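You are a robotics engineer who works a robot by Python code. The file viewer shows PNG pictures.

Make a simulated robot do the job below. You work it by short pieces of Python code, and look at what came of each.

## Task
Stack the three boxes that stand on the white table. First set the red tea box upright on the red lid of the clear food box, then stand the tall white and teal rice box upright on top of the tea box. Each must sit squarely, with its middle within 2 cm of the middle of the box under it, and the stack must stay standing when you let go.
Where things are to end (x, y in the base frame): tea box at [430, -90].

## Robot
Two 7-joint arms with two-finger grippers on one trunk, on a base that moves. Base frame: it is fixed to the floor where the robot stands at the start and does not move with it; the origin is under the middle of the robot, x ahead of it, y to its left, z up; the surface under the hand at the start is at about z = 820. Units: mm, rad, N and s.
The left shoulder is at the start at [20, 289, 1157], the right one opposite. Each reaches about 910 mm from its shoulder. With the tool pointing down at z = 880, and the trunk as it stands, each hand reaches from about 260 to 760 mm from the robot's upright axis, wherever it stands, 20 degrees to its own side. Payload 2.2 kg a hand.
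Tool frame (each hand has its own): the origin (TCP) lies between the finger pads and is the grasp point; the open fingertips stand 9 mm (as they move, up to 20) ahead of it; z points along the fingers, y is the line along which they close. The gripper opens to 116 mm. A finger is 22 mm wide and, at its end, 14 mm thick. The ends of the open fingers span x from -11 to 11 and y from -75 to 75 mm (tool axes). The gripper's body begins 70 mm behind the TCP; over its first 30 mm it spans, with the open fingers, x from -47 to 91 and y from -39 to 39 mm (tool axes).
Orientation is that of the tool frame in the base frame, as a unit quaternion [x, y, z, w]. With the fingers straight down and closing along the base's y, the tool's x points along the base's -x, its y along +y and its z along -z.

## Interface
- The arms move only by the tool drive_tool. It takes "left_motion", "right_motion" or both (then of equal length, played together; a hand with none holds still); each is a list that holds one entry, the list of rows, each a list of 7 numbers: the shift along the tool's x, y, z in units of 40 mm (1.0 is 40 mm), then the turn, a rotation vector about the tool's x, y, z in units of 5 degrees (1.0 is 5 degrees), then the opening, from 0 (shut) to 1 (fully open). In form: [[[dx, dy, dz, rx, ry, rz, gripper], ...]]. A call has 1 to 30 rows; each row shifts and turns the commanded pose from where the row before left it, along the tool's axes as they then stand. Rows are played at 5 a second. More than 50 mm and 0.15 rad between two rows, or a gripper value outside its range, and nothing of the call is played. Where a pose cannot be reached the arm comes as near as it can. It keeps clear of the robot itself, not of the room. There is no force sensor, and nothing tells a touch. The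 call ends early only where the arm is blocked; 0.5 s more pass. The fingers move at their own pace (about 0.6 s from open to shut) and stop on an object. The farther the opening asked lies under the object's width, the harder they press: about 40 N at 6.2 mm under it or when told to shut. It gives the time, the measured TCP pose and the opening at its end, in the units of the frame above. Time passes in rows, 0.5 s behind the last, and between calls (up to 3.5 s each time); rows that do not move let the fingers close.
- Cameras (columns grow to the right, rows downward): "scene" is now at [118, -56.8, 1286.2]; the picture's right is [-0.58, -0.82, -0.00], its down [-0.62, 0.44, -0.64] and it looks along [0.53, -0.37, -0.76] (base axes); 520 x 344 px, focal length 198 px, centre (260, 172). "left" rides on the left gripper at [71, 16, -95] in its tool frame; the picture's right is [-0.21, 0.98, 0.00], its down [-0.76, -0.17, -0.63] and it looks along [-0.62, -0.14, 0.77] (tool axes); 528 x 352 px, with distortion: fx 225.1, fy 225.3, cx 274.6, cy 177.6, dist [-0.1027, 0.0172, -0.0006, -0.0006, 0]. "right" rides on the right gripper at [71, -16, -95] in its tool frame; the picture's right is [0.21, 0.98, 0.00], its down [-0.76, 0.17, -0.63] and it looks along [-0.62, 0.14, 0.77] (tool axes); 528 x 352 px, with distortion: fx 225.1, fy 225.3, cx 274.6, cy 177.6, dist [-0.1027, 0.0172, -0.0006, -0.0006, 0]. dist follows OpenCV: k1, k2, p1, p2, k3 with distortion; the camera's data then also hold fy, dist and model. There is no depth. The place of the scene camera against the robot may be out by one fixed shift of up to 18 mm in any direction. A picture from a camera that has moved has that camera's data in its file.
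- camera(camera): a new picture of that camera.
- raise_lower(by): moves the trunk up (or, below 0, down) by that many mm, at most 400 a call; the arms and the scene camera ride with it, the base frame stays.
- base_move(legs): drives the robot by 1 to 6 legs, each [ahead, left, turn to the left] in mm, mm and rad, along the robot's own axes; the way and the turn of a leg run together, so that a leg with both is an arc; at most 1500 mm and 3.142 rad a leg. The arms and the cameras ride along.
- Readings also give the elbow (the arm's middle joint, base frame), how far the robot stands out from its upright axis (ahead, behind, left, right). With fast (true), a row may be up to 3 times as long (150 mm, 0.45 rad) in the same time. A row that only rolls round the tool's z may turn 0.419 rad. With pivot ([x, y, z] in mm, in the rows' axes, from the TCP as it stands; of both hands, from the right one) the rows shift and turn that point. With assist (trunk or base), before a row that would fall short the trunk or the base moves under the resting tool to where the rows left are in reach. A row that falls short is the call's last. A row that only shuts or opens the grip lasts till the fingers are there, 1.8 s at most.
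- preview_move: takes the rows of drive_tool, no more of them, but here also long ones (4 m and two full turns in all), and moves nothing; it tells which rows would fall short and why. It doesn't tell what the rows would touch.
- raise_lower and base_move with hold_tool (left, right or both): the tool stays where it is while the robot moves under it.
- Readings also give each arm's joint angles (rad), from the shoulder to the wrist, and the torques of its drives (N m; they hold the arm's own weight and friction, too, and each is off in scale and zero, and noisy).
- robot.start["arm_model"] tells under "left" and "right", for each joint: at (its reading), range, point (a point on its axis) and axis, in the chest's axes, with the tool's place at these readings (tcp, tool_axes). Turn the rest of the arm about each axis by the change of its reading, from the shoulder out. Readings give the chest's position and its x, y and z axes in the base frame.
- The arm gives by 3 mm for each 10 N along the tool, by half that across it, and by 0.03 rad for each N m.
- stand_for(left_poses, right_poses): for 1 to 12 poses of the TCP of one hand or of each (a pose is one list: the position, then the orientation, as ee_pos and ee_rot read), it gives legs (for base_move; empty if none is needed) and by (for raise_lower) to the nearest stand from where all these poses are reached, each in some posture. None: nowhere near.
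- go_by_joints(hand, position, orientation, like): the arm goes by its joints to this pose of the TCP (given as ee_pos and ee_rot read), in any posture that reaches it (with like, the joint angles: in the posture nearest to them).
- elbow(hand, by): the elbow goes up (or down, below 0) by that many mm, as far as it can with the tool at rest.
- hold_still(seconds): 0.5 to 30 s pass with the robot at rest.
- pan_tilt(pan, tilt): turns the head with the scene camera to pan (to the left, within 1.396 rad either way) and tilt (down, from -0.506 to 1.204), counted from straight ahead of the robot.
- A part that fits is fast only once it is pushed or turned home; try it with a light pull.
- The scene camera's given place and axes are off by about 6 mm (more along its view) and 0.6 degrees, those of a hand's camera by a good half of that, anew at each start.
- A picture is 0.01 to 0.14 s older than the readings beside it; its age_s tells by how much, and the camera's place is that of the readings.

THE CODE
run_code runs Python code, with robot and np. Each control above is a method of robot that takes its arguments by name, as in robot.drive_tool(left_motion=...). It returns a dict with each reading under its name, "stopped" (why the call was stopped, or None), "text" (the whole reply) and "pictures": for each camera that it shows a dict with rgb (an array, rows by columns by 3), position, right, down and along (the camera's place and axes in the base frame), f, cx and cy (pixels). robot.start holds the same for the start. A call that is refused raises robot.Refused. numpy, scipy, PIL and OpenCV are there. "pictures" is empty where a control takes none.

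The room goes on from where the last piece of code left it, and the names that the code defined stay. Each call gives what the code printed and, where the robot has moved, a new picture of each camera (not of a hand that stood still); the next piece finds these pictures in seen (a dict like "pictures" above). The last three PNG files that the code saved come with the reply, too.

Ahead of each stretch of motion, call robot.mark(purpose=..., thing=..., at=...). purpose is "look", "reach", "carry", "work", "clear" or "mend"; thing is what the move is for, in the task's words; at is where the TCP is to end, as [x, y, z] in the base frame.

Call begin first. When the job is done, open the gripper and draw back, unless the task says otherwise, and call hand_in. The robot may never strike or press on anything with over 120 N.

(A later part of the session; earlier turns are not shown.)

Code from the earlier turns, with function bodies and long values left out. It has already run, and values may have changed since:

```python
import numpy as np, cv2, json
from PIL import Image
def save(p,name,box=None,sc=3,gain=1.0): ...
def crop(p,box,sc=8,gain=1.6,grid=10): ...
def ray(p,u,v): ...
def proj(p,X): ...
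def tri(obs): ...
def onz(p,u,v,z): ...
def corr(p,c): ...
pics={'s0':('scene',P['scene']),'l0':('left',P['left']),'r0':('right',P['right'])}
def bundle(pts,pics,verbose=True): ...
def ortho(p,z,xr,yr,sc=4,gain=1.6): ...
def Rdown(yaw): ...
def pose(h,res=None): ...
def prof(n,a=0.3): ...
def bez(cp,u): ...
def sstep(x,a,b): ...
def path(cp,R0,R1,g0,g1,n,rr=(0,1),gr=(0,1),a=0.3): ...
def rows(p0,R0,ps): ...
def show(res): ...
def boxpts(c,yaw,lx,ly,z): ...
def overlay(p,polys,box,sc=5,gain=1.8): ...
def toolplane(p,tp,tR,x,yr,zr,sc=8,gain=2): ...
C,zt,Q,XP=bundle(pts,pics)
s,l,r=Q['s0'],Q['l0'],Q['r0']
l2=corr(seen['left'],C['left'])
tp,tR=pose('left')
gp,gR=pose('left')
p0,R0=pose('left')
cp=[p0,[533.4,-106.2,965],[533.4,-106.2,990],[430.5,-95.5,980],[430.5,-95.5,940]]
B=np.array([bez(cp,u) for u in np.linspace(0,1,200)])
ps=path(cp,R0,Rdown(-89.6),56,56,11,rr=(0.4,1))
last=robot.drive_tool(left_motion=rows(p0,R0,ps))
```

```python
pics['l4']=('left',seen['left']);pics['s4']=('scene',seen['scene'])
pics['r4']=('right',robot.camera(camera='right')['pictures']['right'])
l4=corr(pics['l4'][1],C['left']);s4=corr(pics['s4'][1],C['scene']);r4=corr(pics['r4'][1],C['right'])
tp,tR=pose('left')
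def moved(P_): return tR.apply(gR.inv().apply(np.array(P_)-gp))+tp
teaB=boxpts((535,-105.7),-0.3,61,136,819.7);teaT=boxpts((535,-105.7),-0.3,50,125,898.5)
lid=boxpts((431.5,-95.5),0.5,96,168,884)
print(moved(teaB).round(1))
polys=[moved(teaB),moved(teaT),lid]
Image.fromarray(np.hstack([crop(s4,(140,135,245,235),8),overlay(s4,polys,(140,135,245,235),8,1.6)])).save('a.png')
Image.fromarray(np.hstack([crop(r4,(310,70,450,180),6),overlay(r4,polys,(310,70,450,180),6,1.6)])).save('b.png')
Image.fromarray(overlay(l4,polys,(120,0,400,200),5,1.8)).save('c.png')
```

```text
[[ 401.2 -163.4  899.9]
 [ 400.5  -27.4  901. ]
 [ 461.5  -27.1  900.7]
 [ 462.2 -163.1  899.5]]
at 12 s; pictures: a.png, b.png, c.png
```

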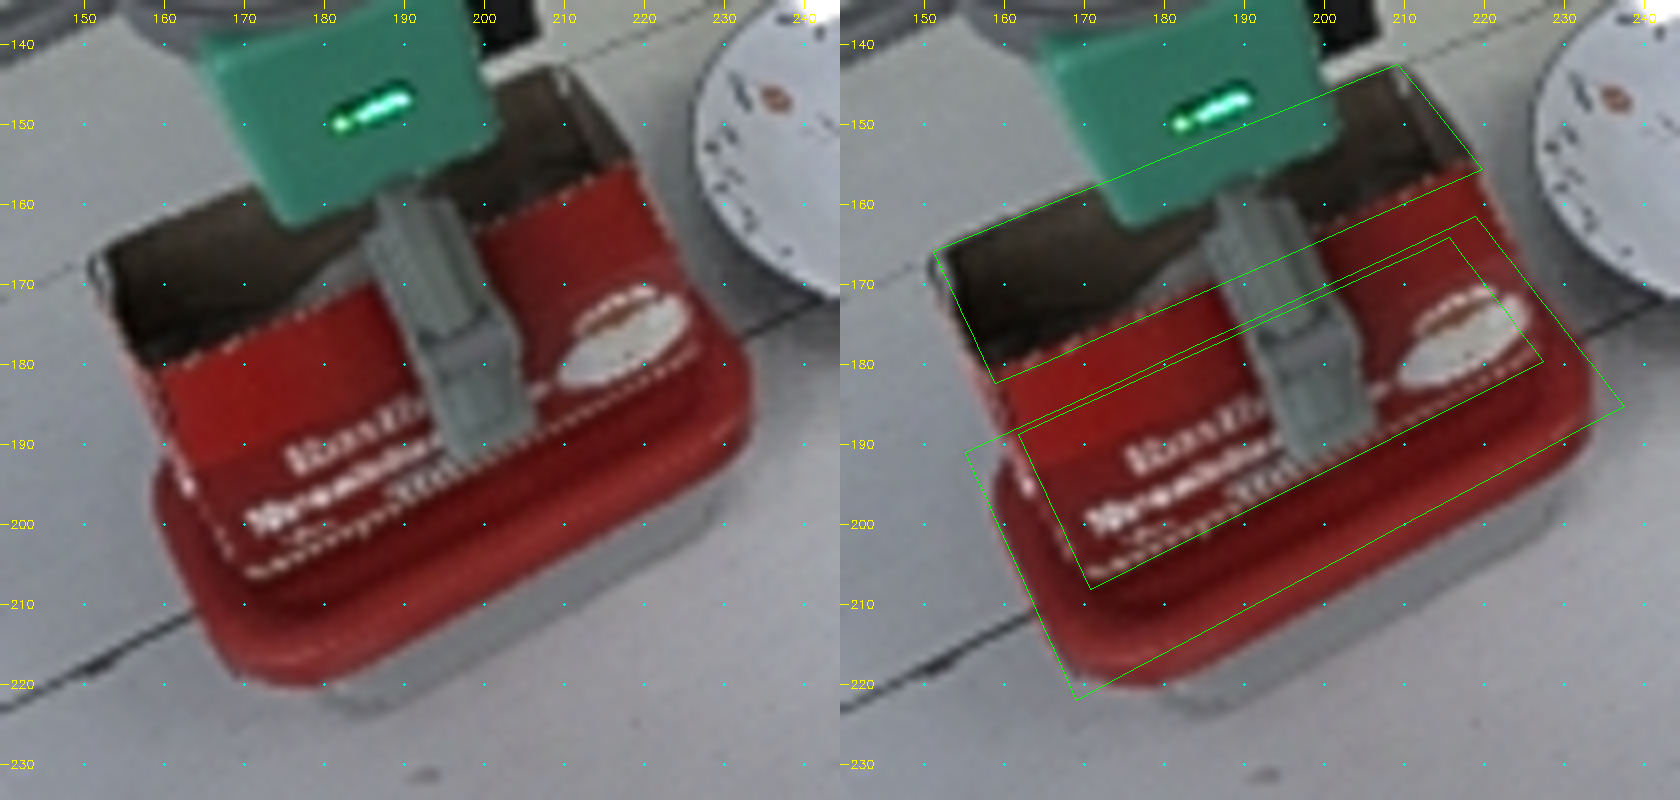

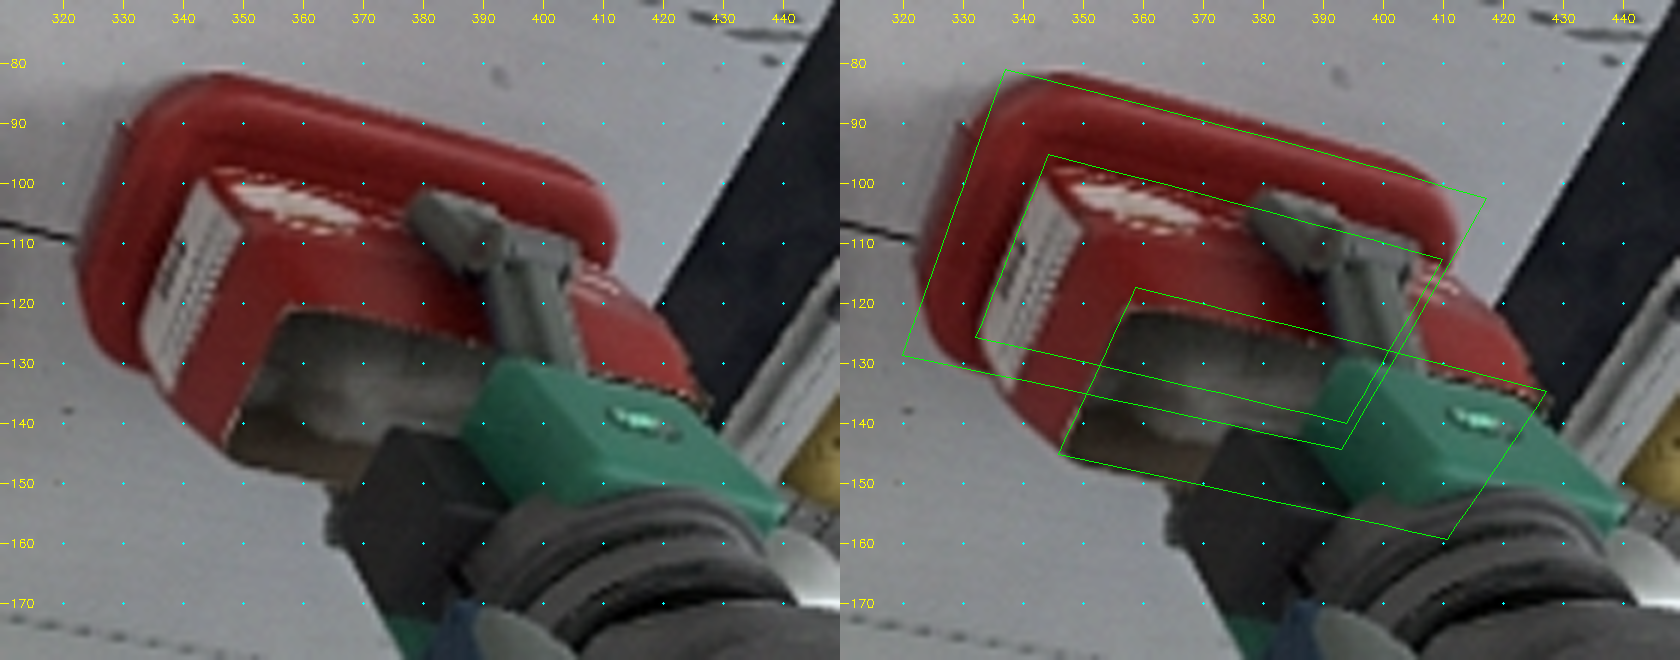

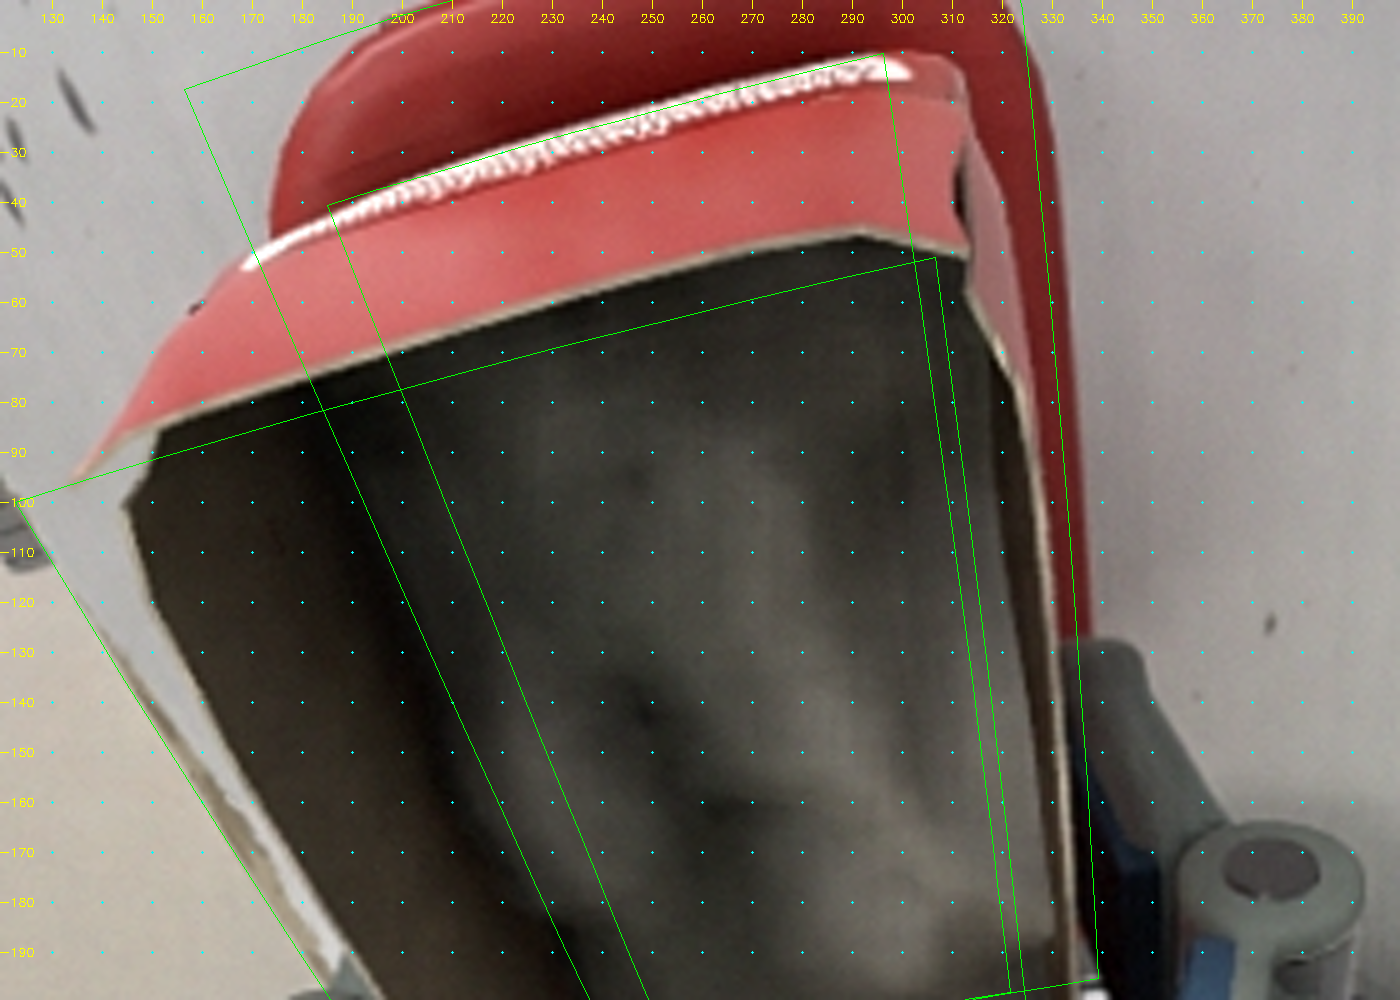

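```python
print('lid spot',tri([(Q['s0'],200,191.5),(Q['l0'],201,38.5),(Q['r0'],370.5,108.5),(Q['l1'],147.5,186)]))
robot.mark(purpose='carry',thing='red tea box',at=[428,-95.5,923.5])
p0,R0=pose('left')
ps=path([p0,[428,-95.5,935],[428,-95.5,932],[428,-95.5,923.5]],R0,Rdown(-89.6),56,56,5,a=0.45)
last=robot.drive_tool(left_motion=rows(p0,R0,ps))
cmdL=ps[-1]
show(last)
```

```text
lid spot (array([418.2, -96.8, 883.2]), [[0.1, 0.5], [0.0, 0.2], [0.2, 0.3], [0.4, 0.6]])
stopped None t 13.7
left [428.5 -95.6 928.8] yaw/tilts [-8.968e+01 -8.000e-02 -2.400e-01] w 60.0 q [2.136, -0.265, 0.881, 1.496, -0.785, -0.915, -0.286] tq [16.44, 5.13, 1.97, -2.81, -0.29, 0.18, -0.01] elbow [322.0, 169.5, 1326.3]
right [ 371.3 -296.4 1197.9] yaw/tilts [0.11 0.   0.11] w 114.4 q [2.967, 0.642, 0.55, 2.009, -0.651, -1.381, 0.702] tq [9.04, -6.32, 5.8, -7.3, 0.12, 0.04, 0.06] elbow [98.3, -493.2, 1448.9]
[3.1, -2.8, 1154.2] [-2.2, -1.3, -0.003]
at 14 s; pictures: scene, left
```

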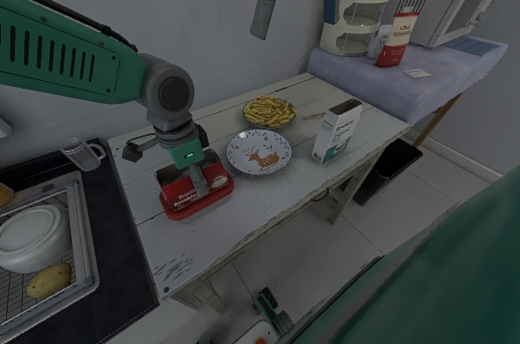

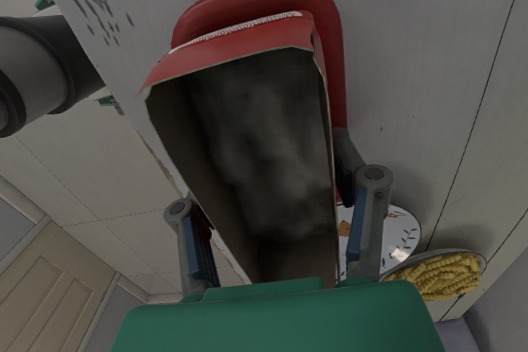

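```python
robot.mark(purpose='clear',thing='red tea box',at=[430,100,1120])
p0,R0=pose('left')
pc,Rc,_=cmdL
ps=[(p0,R0,92),(p0,R0,92)]
cp=[p0,[428.5,-95.6,1080],[428.5,-95.6,1110],[430,100,1120]]
B=np.array([bez(cp,u) for u in np.linspace(0,1,200)]);print('side shift when the tips pass the rim',B[B[:,2]<990][-1])
ps+=path(cp,R0,R0,92,92,11)
last=robot.drive_tool(left_motion=rows(p0,R0,ps))
cmdL=ps[-1]
show(last)
```

```text
side shift when the tips pass the rim [428.5051392  -94.9298479  989.26520677]
stopped None t 17.3
left [ 430.3   99.8 1113.9] yaw/tilts [-89.68  -0.    -0.16] w 90.3 q [2.482, 0.305, 0.932, 1.829, -0.749, -1.196, -0.494] tq [17.47, 1.2, 5.43, -5.85, 0.03, -0.02, 0.1] elbow [249.8, 373.0, 1425.3]
right [ 372.6 -296.3 1197.4] yaw/tilts [0.11 0.   0.11] w 114.4 q [2.967, 0.649, 0.546, 2.011, -0.654, -1.381, 0.7] tq [9.91, -5.44, 5.75, -7.05, 0.14, 0.02, 0.07] elbow [97.7, -498.5, 1445.4]
[4.3, -1.4, 1155.0] [-2.2, -1.3, -0.003]
at 17 s; pictures: scene, left
```

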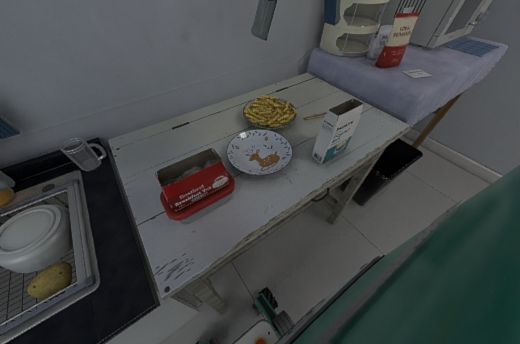

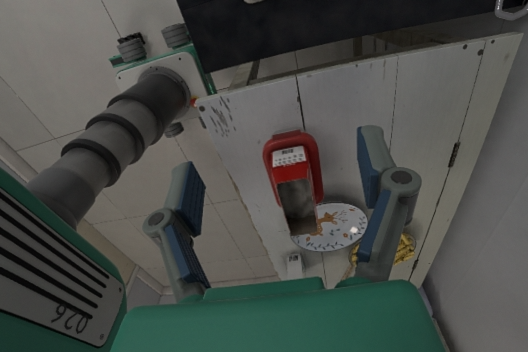

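```python
pics['l5']=('left',seen['left']);pics['s5']=('scene',seen['scene'])
pics['r5']=('right',robot.camera(camera='right')['pictures']['right'])
l5=corr(pics['l5'][1],C['left']);s5=corr(pics['s5'][1],C['scene']);r5=corr(pics['r5'][1],C['right'])
Image.fromarray(np.vstack([np.hstack([ortho(p,967,(370,500),(-190,0),3.3,g) for p,g in ((s5,1.6),(l5,1.8),(r5,1.6))]),np.hstack([ortho(p,992,(310,440),(-600,-410),3.3,g) for p,g in ((s5,1.6),(r,1.6),(r5,1.6))])])).save('a.png')
Image.fromarray(np.hstack([crop(s5,(140,135,245,235),8),crop(r5,(310,80,440,180),8)])).save('b.png')
Image.fromarray(crop(l5,(245,120,345,290),7)).save('c.png')
```

```text
at 17 s; pictures: a.png, b.png, c.png
```

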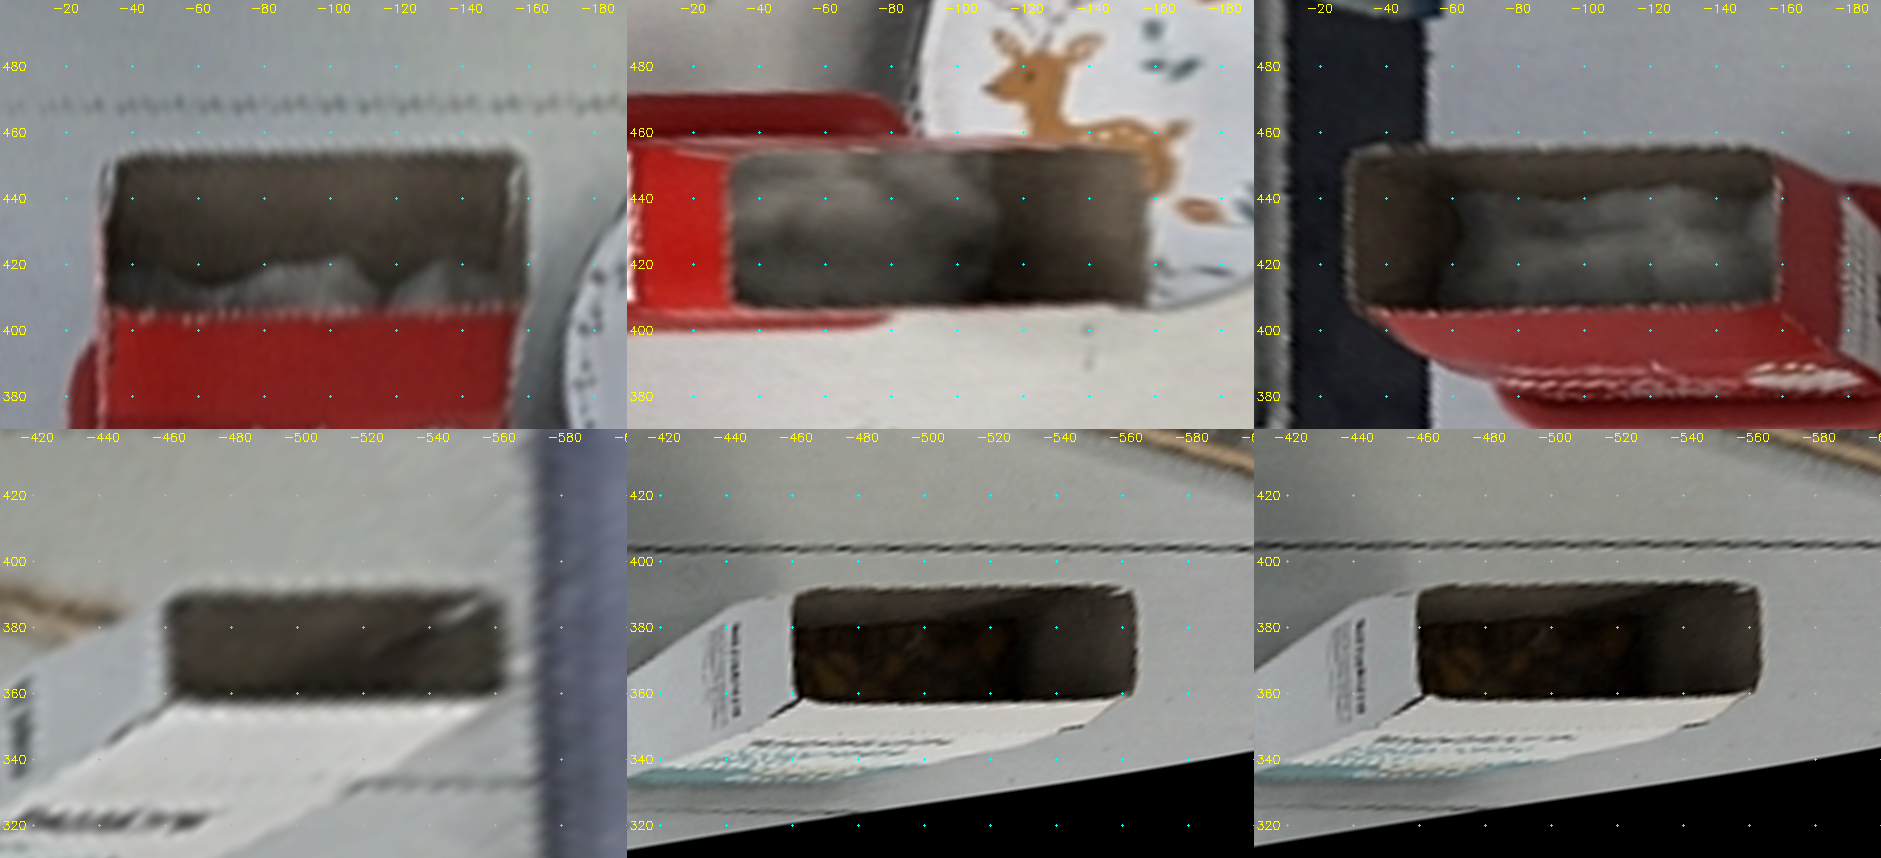

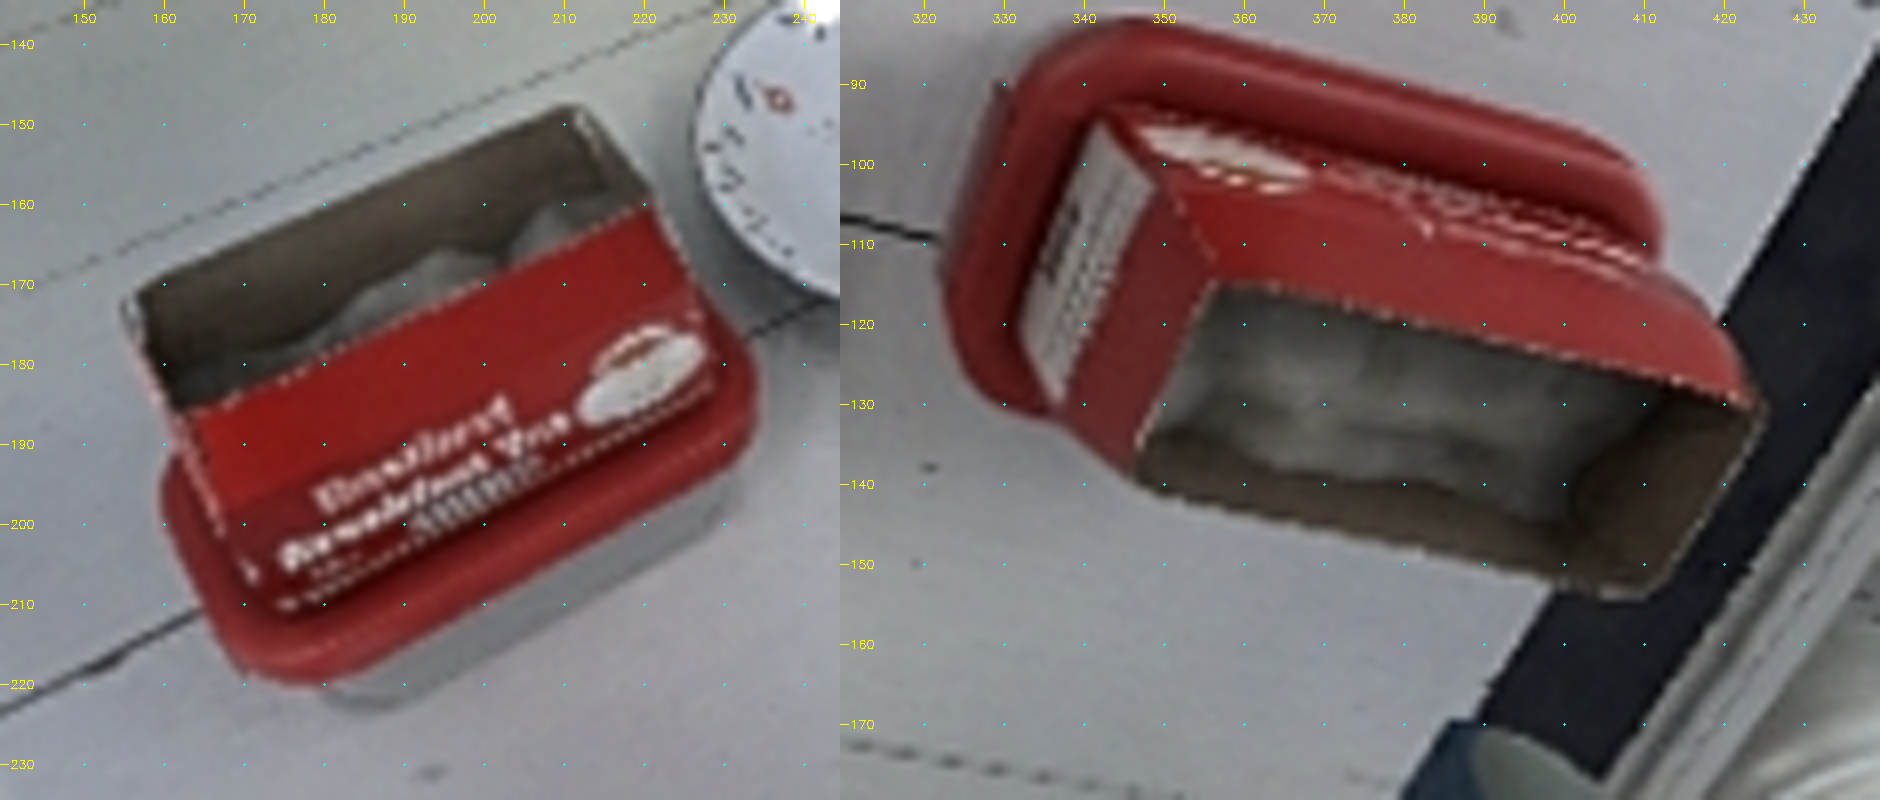

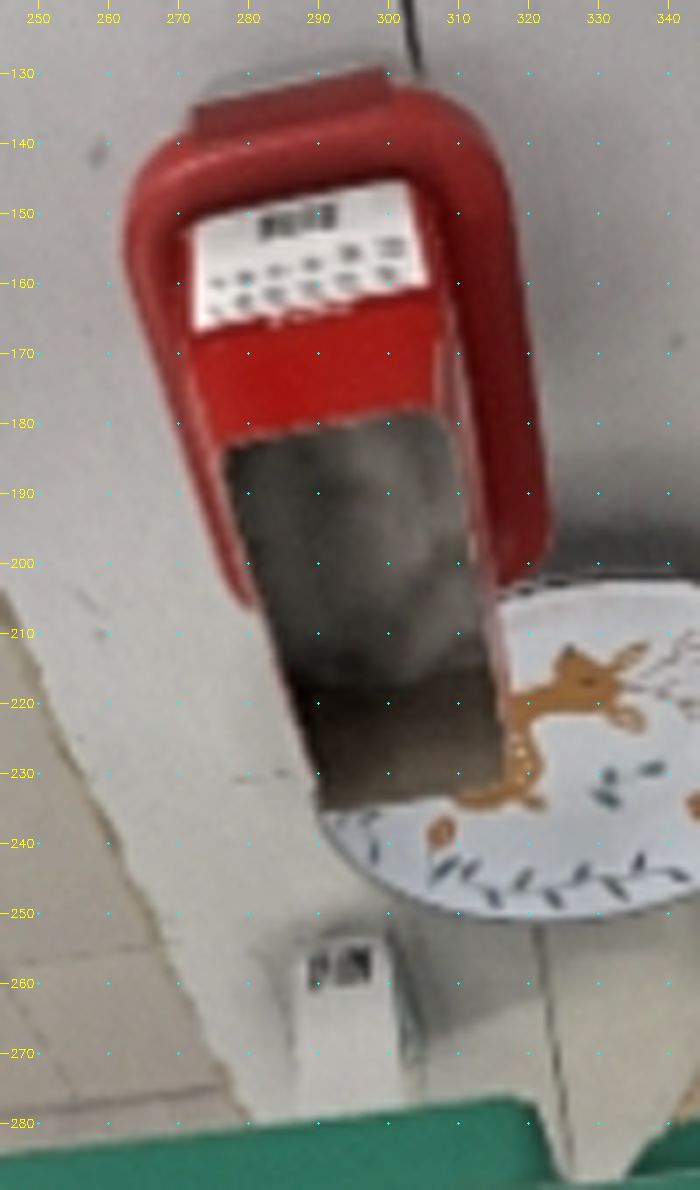

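```python
p0,R0=pose('right')
ps=path([p0,[375.5,-511.5,1170],[375.5,-511.5,1130],[375.5,-511.5,1020]],R0,Rdown(90.7),116,76,16,rr=(0,0.93))
chk=ps+path([[375.5,-511.5,1020],[375.5,-511.5,950]],Rdown(90.7),Rdown(90.7),76,76,2)
mv=rows(p0,R0,ps)
ext=[[*(Rdown(90.7).inv().apply([0,0,-70])/40),0,0,0,0.6],[*(Rdown(90.7).inv().apply([0,0,175])/40),0,0,0,0.6],[*(Rdown(90.7).inv().apply([55,417,0])/40),0,0,90/5,0.6],[0,0,0.75,0,0,0,0.6]]
pv=robot.preview_move(right_motion=[mv[0]+[[float(x) for x in e] for e in ext]])['text'];print(pv)
if 'every row is in reach' in pv:
    robot.mark(purpose='reach',thing='white and teal rice box',at=[375.5,-511.5,950])
    last=robot.drive_tool(right_motion=mv);cmdR=ps[-1];show(last)
```

```text
every row is in reach
stopped None t 21.6
left [ 430.6   99.4 1113.7] yaw/tilts [-89.68  -0.    -0.16] w 90.3 q [2.48, 0.309, 0.93, 1.831, -0.75, -1.194, -0.496] tq [17.48, 1.0, 5.13, -5.71, -0.09, 0.08, -0.02] elbow [252.9, 374.1, 1423.3]
right [ 372.7 -511.2 1023.6] yaw/tilts [9.049e+01 8.000e-02 8.000e-02] w 74.8 q [2.683, 1.48, 0.632, 2.044, -1.422, -1.684, -1.049] tq [8.86, -14.77, 8.72, -0.95, 0.1, -0.06, 0.1] elbow [65.3, -648.8, 1195.6]
[3.4, -3.5, 1155.4] [-2.2, -1.3, -0.003]
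at 22 s; pictures: scene, right
```

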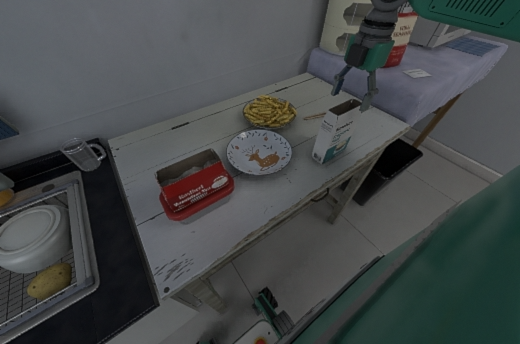

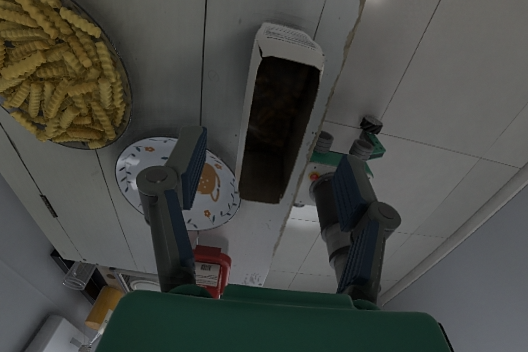

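```python
pics['r6']=('right',seen['right']);pics['s6']=('scene',seen['scene'])
r6=corr(seen['right'],C['right']);tp,tR=pose('right')
Image.fromarray(toolplane(r6,tp,tR,11,(-90,90),(-60,40),7)).save('a.png')
Image.fromarray(ortho(r6,992,(320,430),(-590,-440),7,2)).save('b.png')
Image.fromarray(crop(r6,(200,0,370,230),5,1.7)).save('c.png')
```

```text
at 22 s; pictures: a.png, b.png, c.png
```

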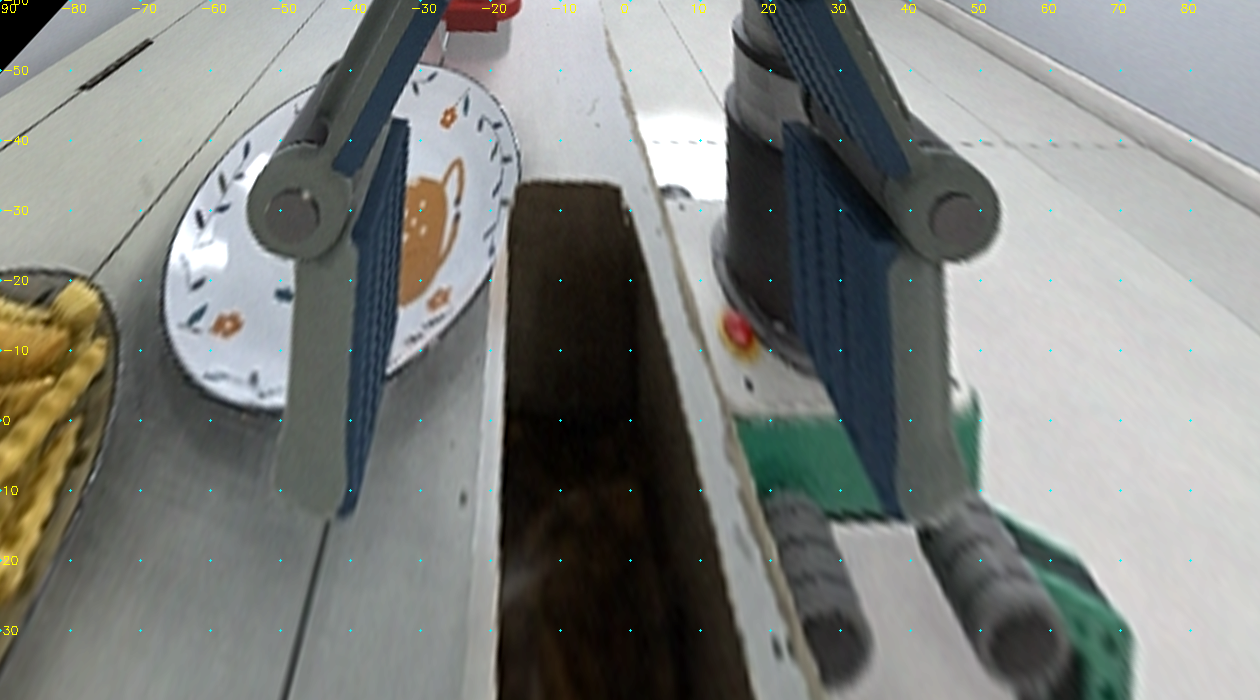

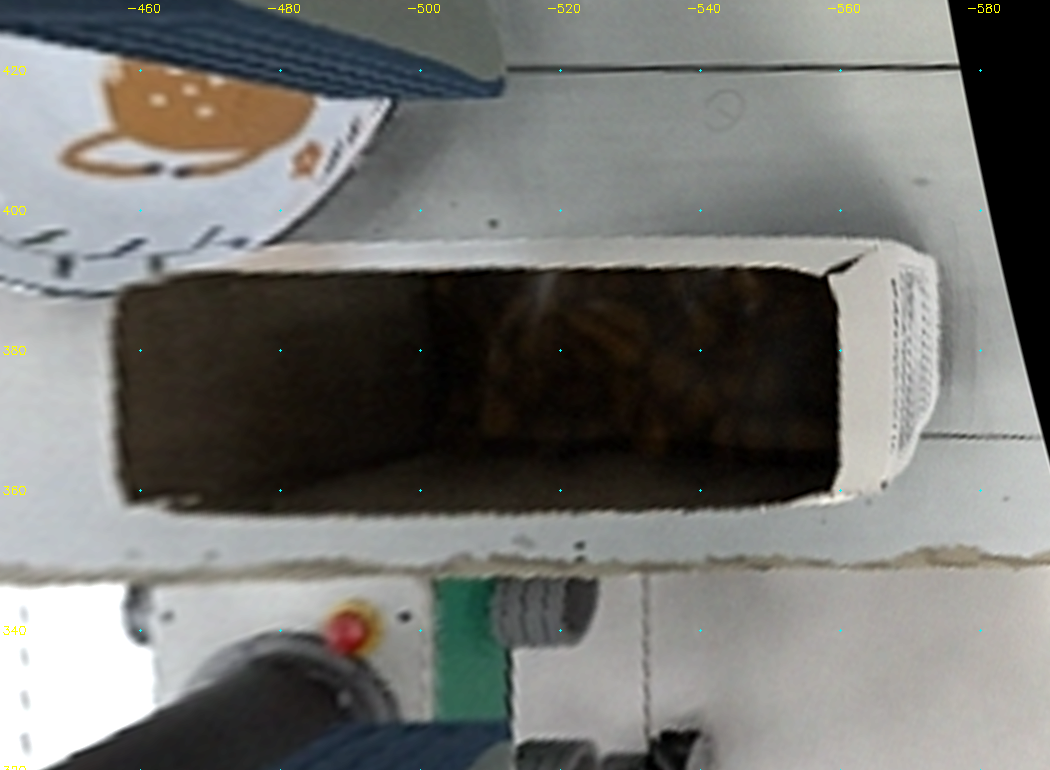

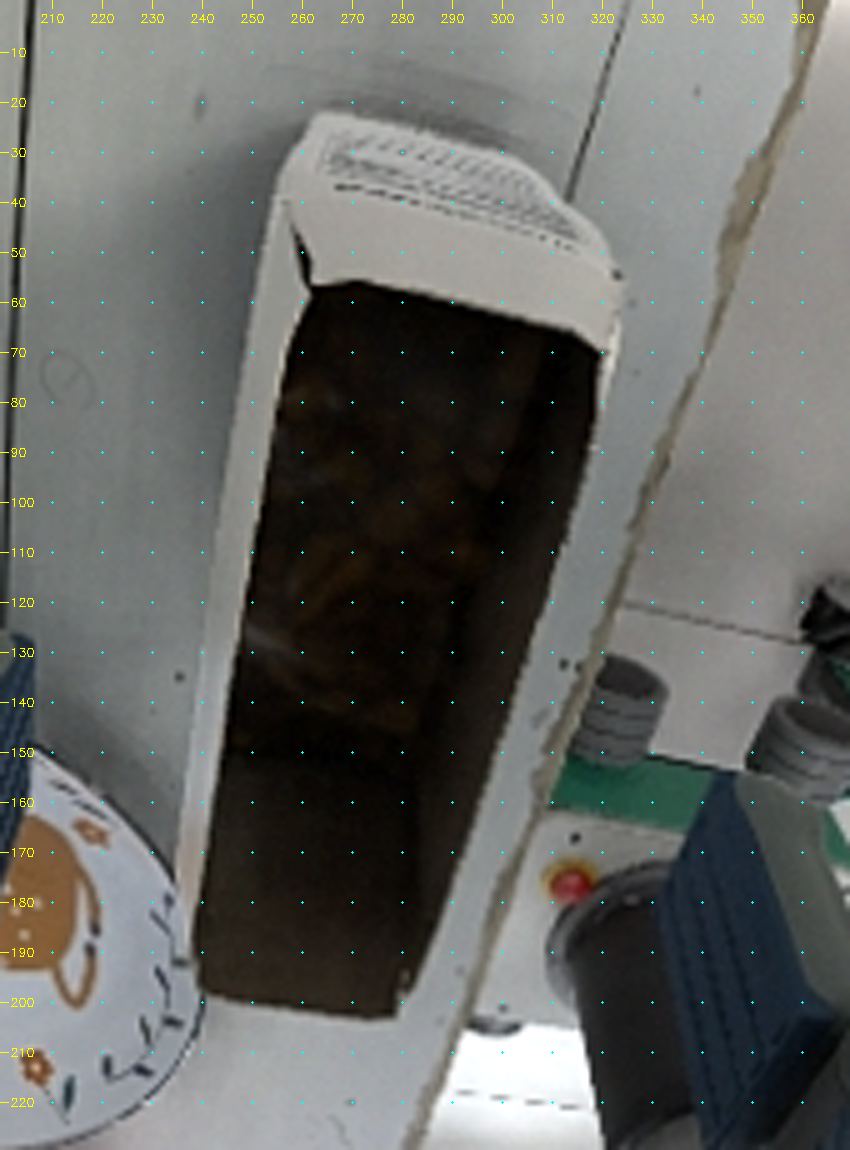

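```python
robot.mark(purpose='reach',thing='white and teal rice box',at=[374,-509,950])
p0,R0=pose('right')
ps=path([p0,[374,-509,1000],[374,-509,990],[374,-509,950]],R0,Rdown(90.5),76,62,6,gr=(0.4,1))
ps+=[(ps[-1][0],ps[-1][1],62),(ps[-1][0],ps[-1][1],37),(ps[-1][0],ps[-1][1],37)]
last=robot.drive_tool(right_motion=rows(p0,R0,ps));cmdR=ps[-1];show(last)
```

```text
stopped None t 24.1
left [ 430.6   99.6 1113.6] yaw/tilts [-89.68  -0.    -0.16] w 90.8 q [2.48, 0.309, 0.93, 1.831, -0.75, -1.194, -0.496] tq [17.73, 0.86, 5.17, -5.76, -0.06, 0.1, 0.01] elbow [252.9, 374.1, 1423.3]
right [ 372.5 -508.4  949.1] yaw/tilts [ 9.049e+01 -8.000e-02 -4.000e-01] w 45.6 q [2.576, 1.501, 0.538, 2.077, -1.545, -1.517, -1.037] tq [9.45, -13.19, 9.38, -1.18, 0.14, -0.01, -0.05] elbow [63.1, -651.0, 1176.0]
[3.5, -3.2, 1155.4] [-2.2, -1.3, -0.003]
at 24 s; pictures: scene, right
```

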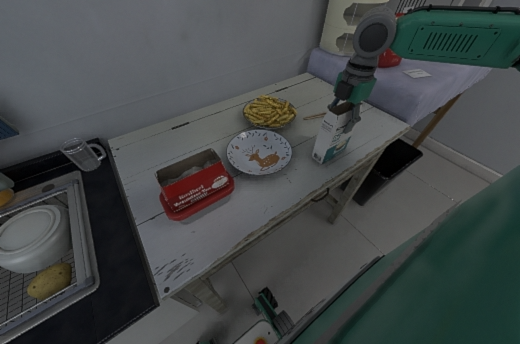

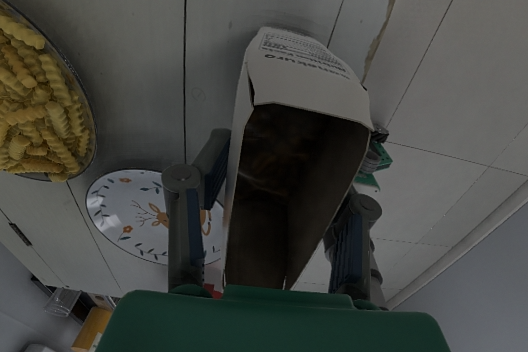

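```python
pics['r7']=('right',seen['right']);pics['s7']=('scene',seen['scene'])
gp2,gR2=pose('right')
p0,R0=pose('right')
cp=[p0,[372.5,-508.4,1120],[380,-450,1170],[430.5,-94.5,1160],[430.5,-94.5,1160],[430.5,-94.5,1113]]
B=np.array([bez(cp,u) for u in np.linspace(0,1,300)])
print('least gap over the rim near the stack',(B[B[:,1]>-260][:,2]-129.4-967).min(),'top',B[:,2].max())
ps=path(cp,R0,Rdown(0.3),37,37,22,rr=(0.1,0.92))
mv=rows(p0,R0,ps)
pv=robot.preview_move(right_motion=mv)['text'];print(pv)
if 'every row is in reach' in pv:
    robot.mark(purpose='carry',thing='white and teal rice box',at=[430.5,-94.5,1096])
    last=robot.drive_tool(right_motion=mv);cmdR=ps[-1];show(last)
```

```text
least gap over the rim near the stack 16.600000000000023 top 1153.5465044611456
every row is in reach
stopped None t 29.5
left [ 430.8  101.9 1113.8] yaw/tilts [-8.968e+01 -8.000e-02 -2.400e-01] w 90.8 q [2.482, 0.304, 0.932, 1.833, -0.749, -1.194, -0.492] tq [17.55, 1.89, 4.94, -5.54, -0.04, 0.1, 0.04] elbow [248.9, 374.3, 1424.1]
right [ 430.1  -94.7 1116.1] yaw/tilts [ 0.57  0.   -0.  ] w 45.6 q [2.519, 0.258, 0.888, 1.82, -0.689, -1.164, 1.025] tq [17.52, 4.02, 6.94, -7.95, 0.17, -0.05, 0.09] elbow [245.6, -358.3, 1437.2]
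[4.8, -0.2, 1155.2] [-2.2, -1.3, -0.003]
at 29 s; pictures: scene, right
```

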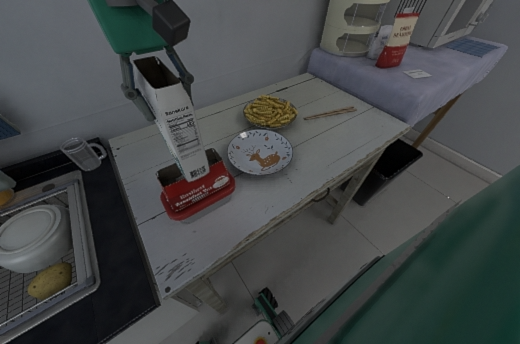

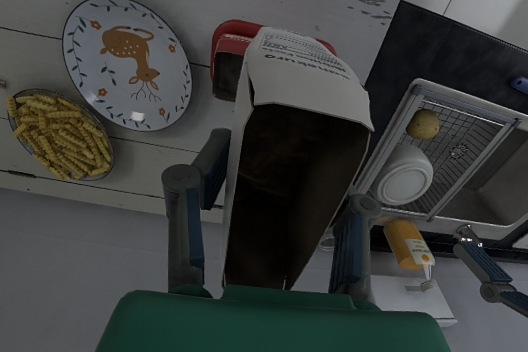

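```python
pics['r8']=('right',seen['right']);pics['s8']=('scene',seen['scene'])
pics['l8']=('left',robot.camera(camera='left')['pictures']['left'])
l8=corr(pics['l8'][1],C['left']);s8=corr(pics['s8'][1],C['scene']);r8=corr(pics['r8'][1],C['right'])
tp,tR=pose('right')
def moved2(P_): return tR.apply(gR2.inv().apply(np.array(P_)-gp2))+tp
rb=moved2(boxpts((372.8,-508.5),0.5,47,114,819.7));rt=moved2(boxpts((372.8,-508.5),0.5,34,103,992))
print(rb.round(1))
rim=boxpts((430.5,-94.5),0.3,49,127,967)
Image.fromarray(np.hstack([crop(s8,(120,40,245,235),6,1.4),overlay(s8,[rb,rt,rim],(120,40,245,235),6,1.4)])).save('a.png')
Image.fromarray(np.hstack([crop(l8,(220,120,370,295),6,1.5),overlay(l8,[rb,rim],(220,120,370,295),6,1.5)])).save('b.png')
Image.fromarray(overlay(r8,[rb,rim],(190,0,390,150),6,1.6)).save('c.png')
```

```text
[[ 373.7  -71.9  986.3]
 [ 487.7  -70.7  987.1]
 [ 488.2 -117.7  987.1]
 [ 374.2 -118.9  986.3]]
at 29 s; pictures: a.png, b.png, c.png
```

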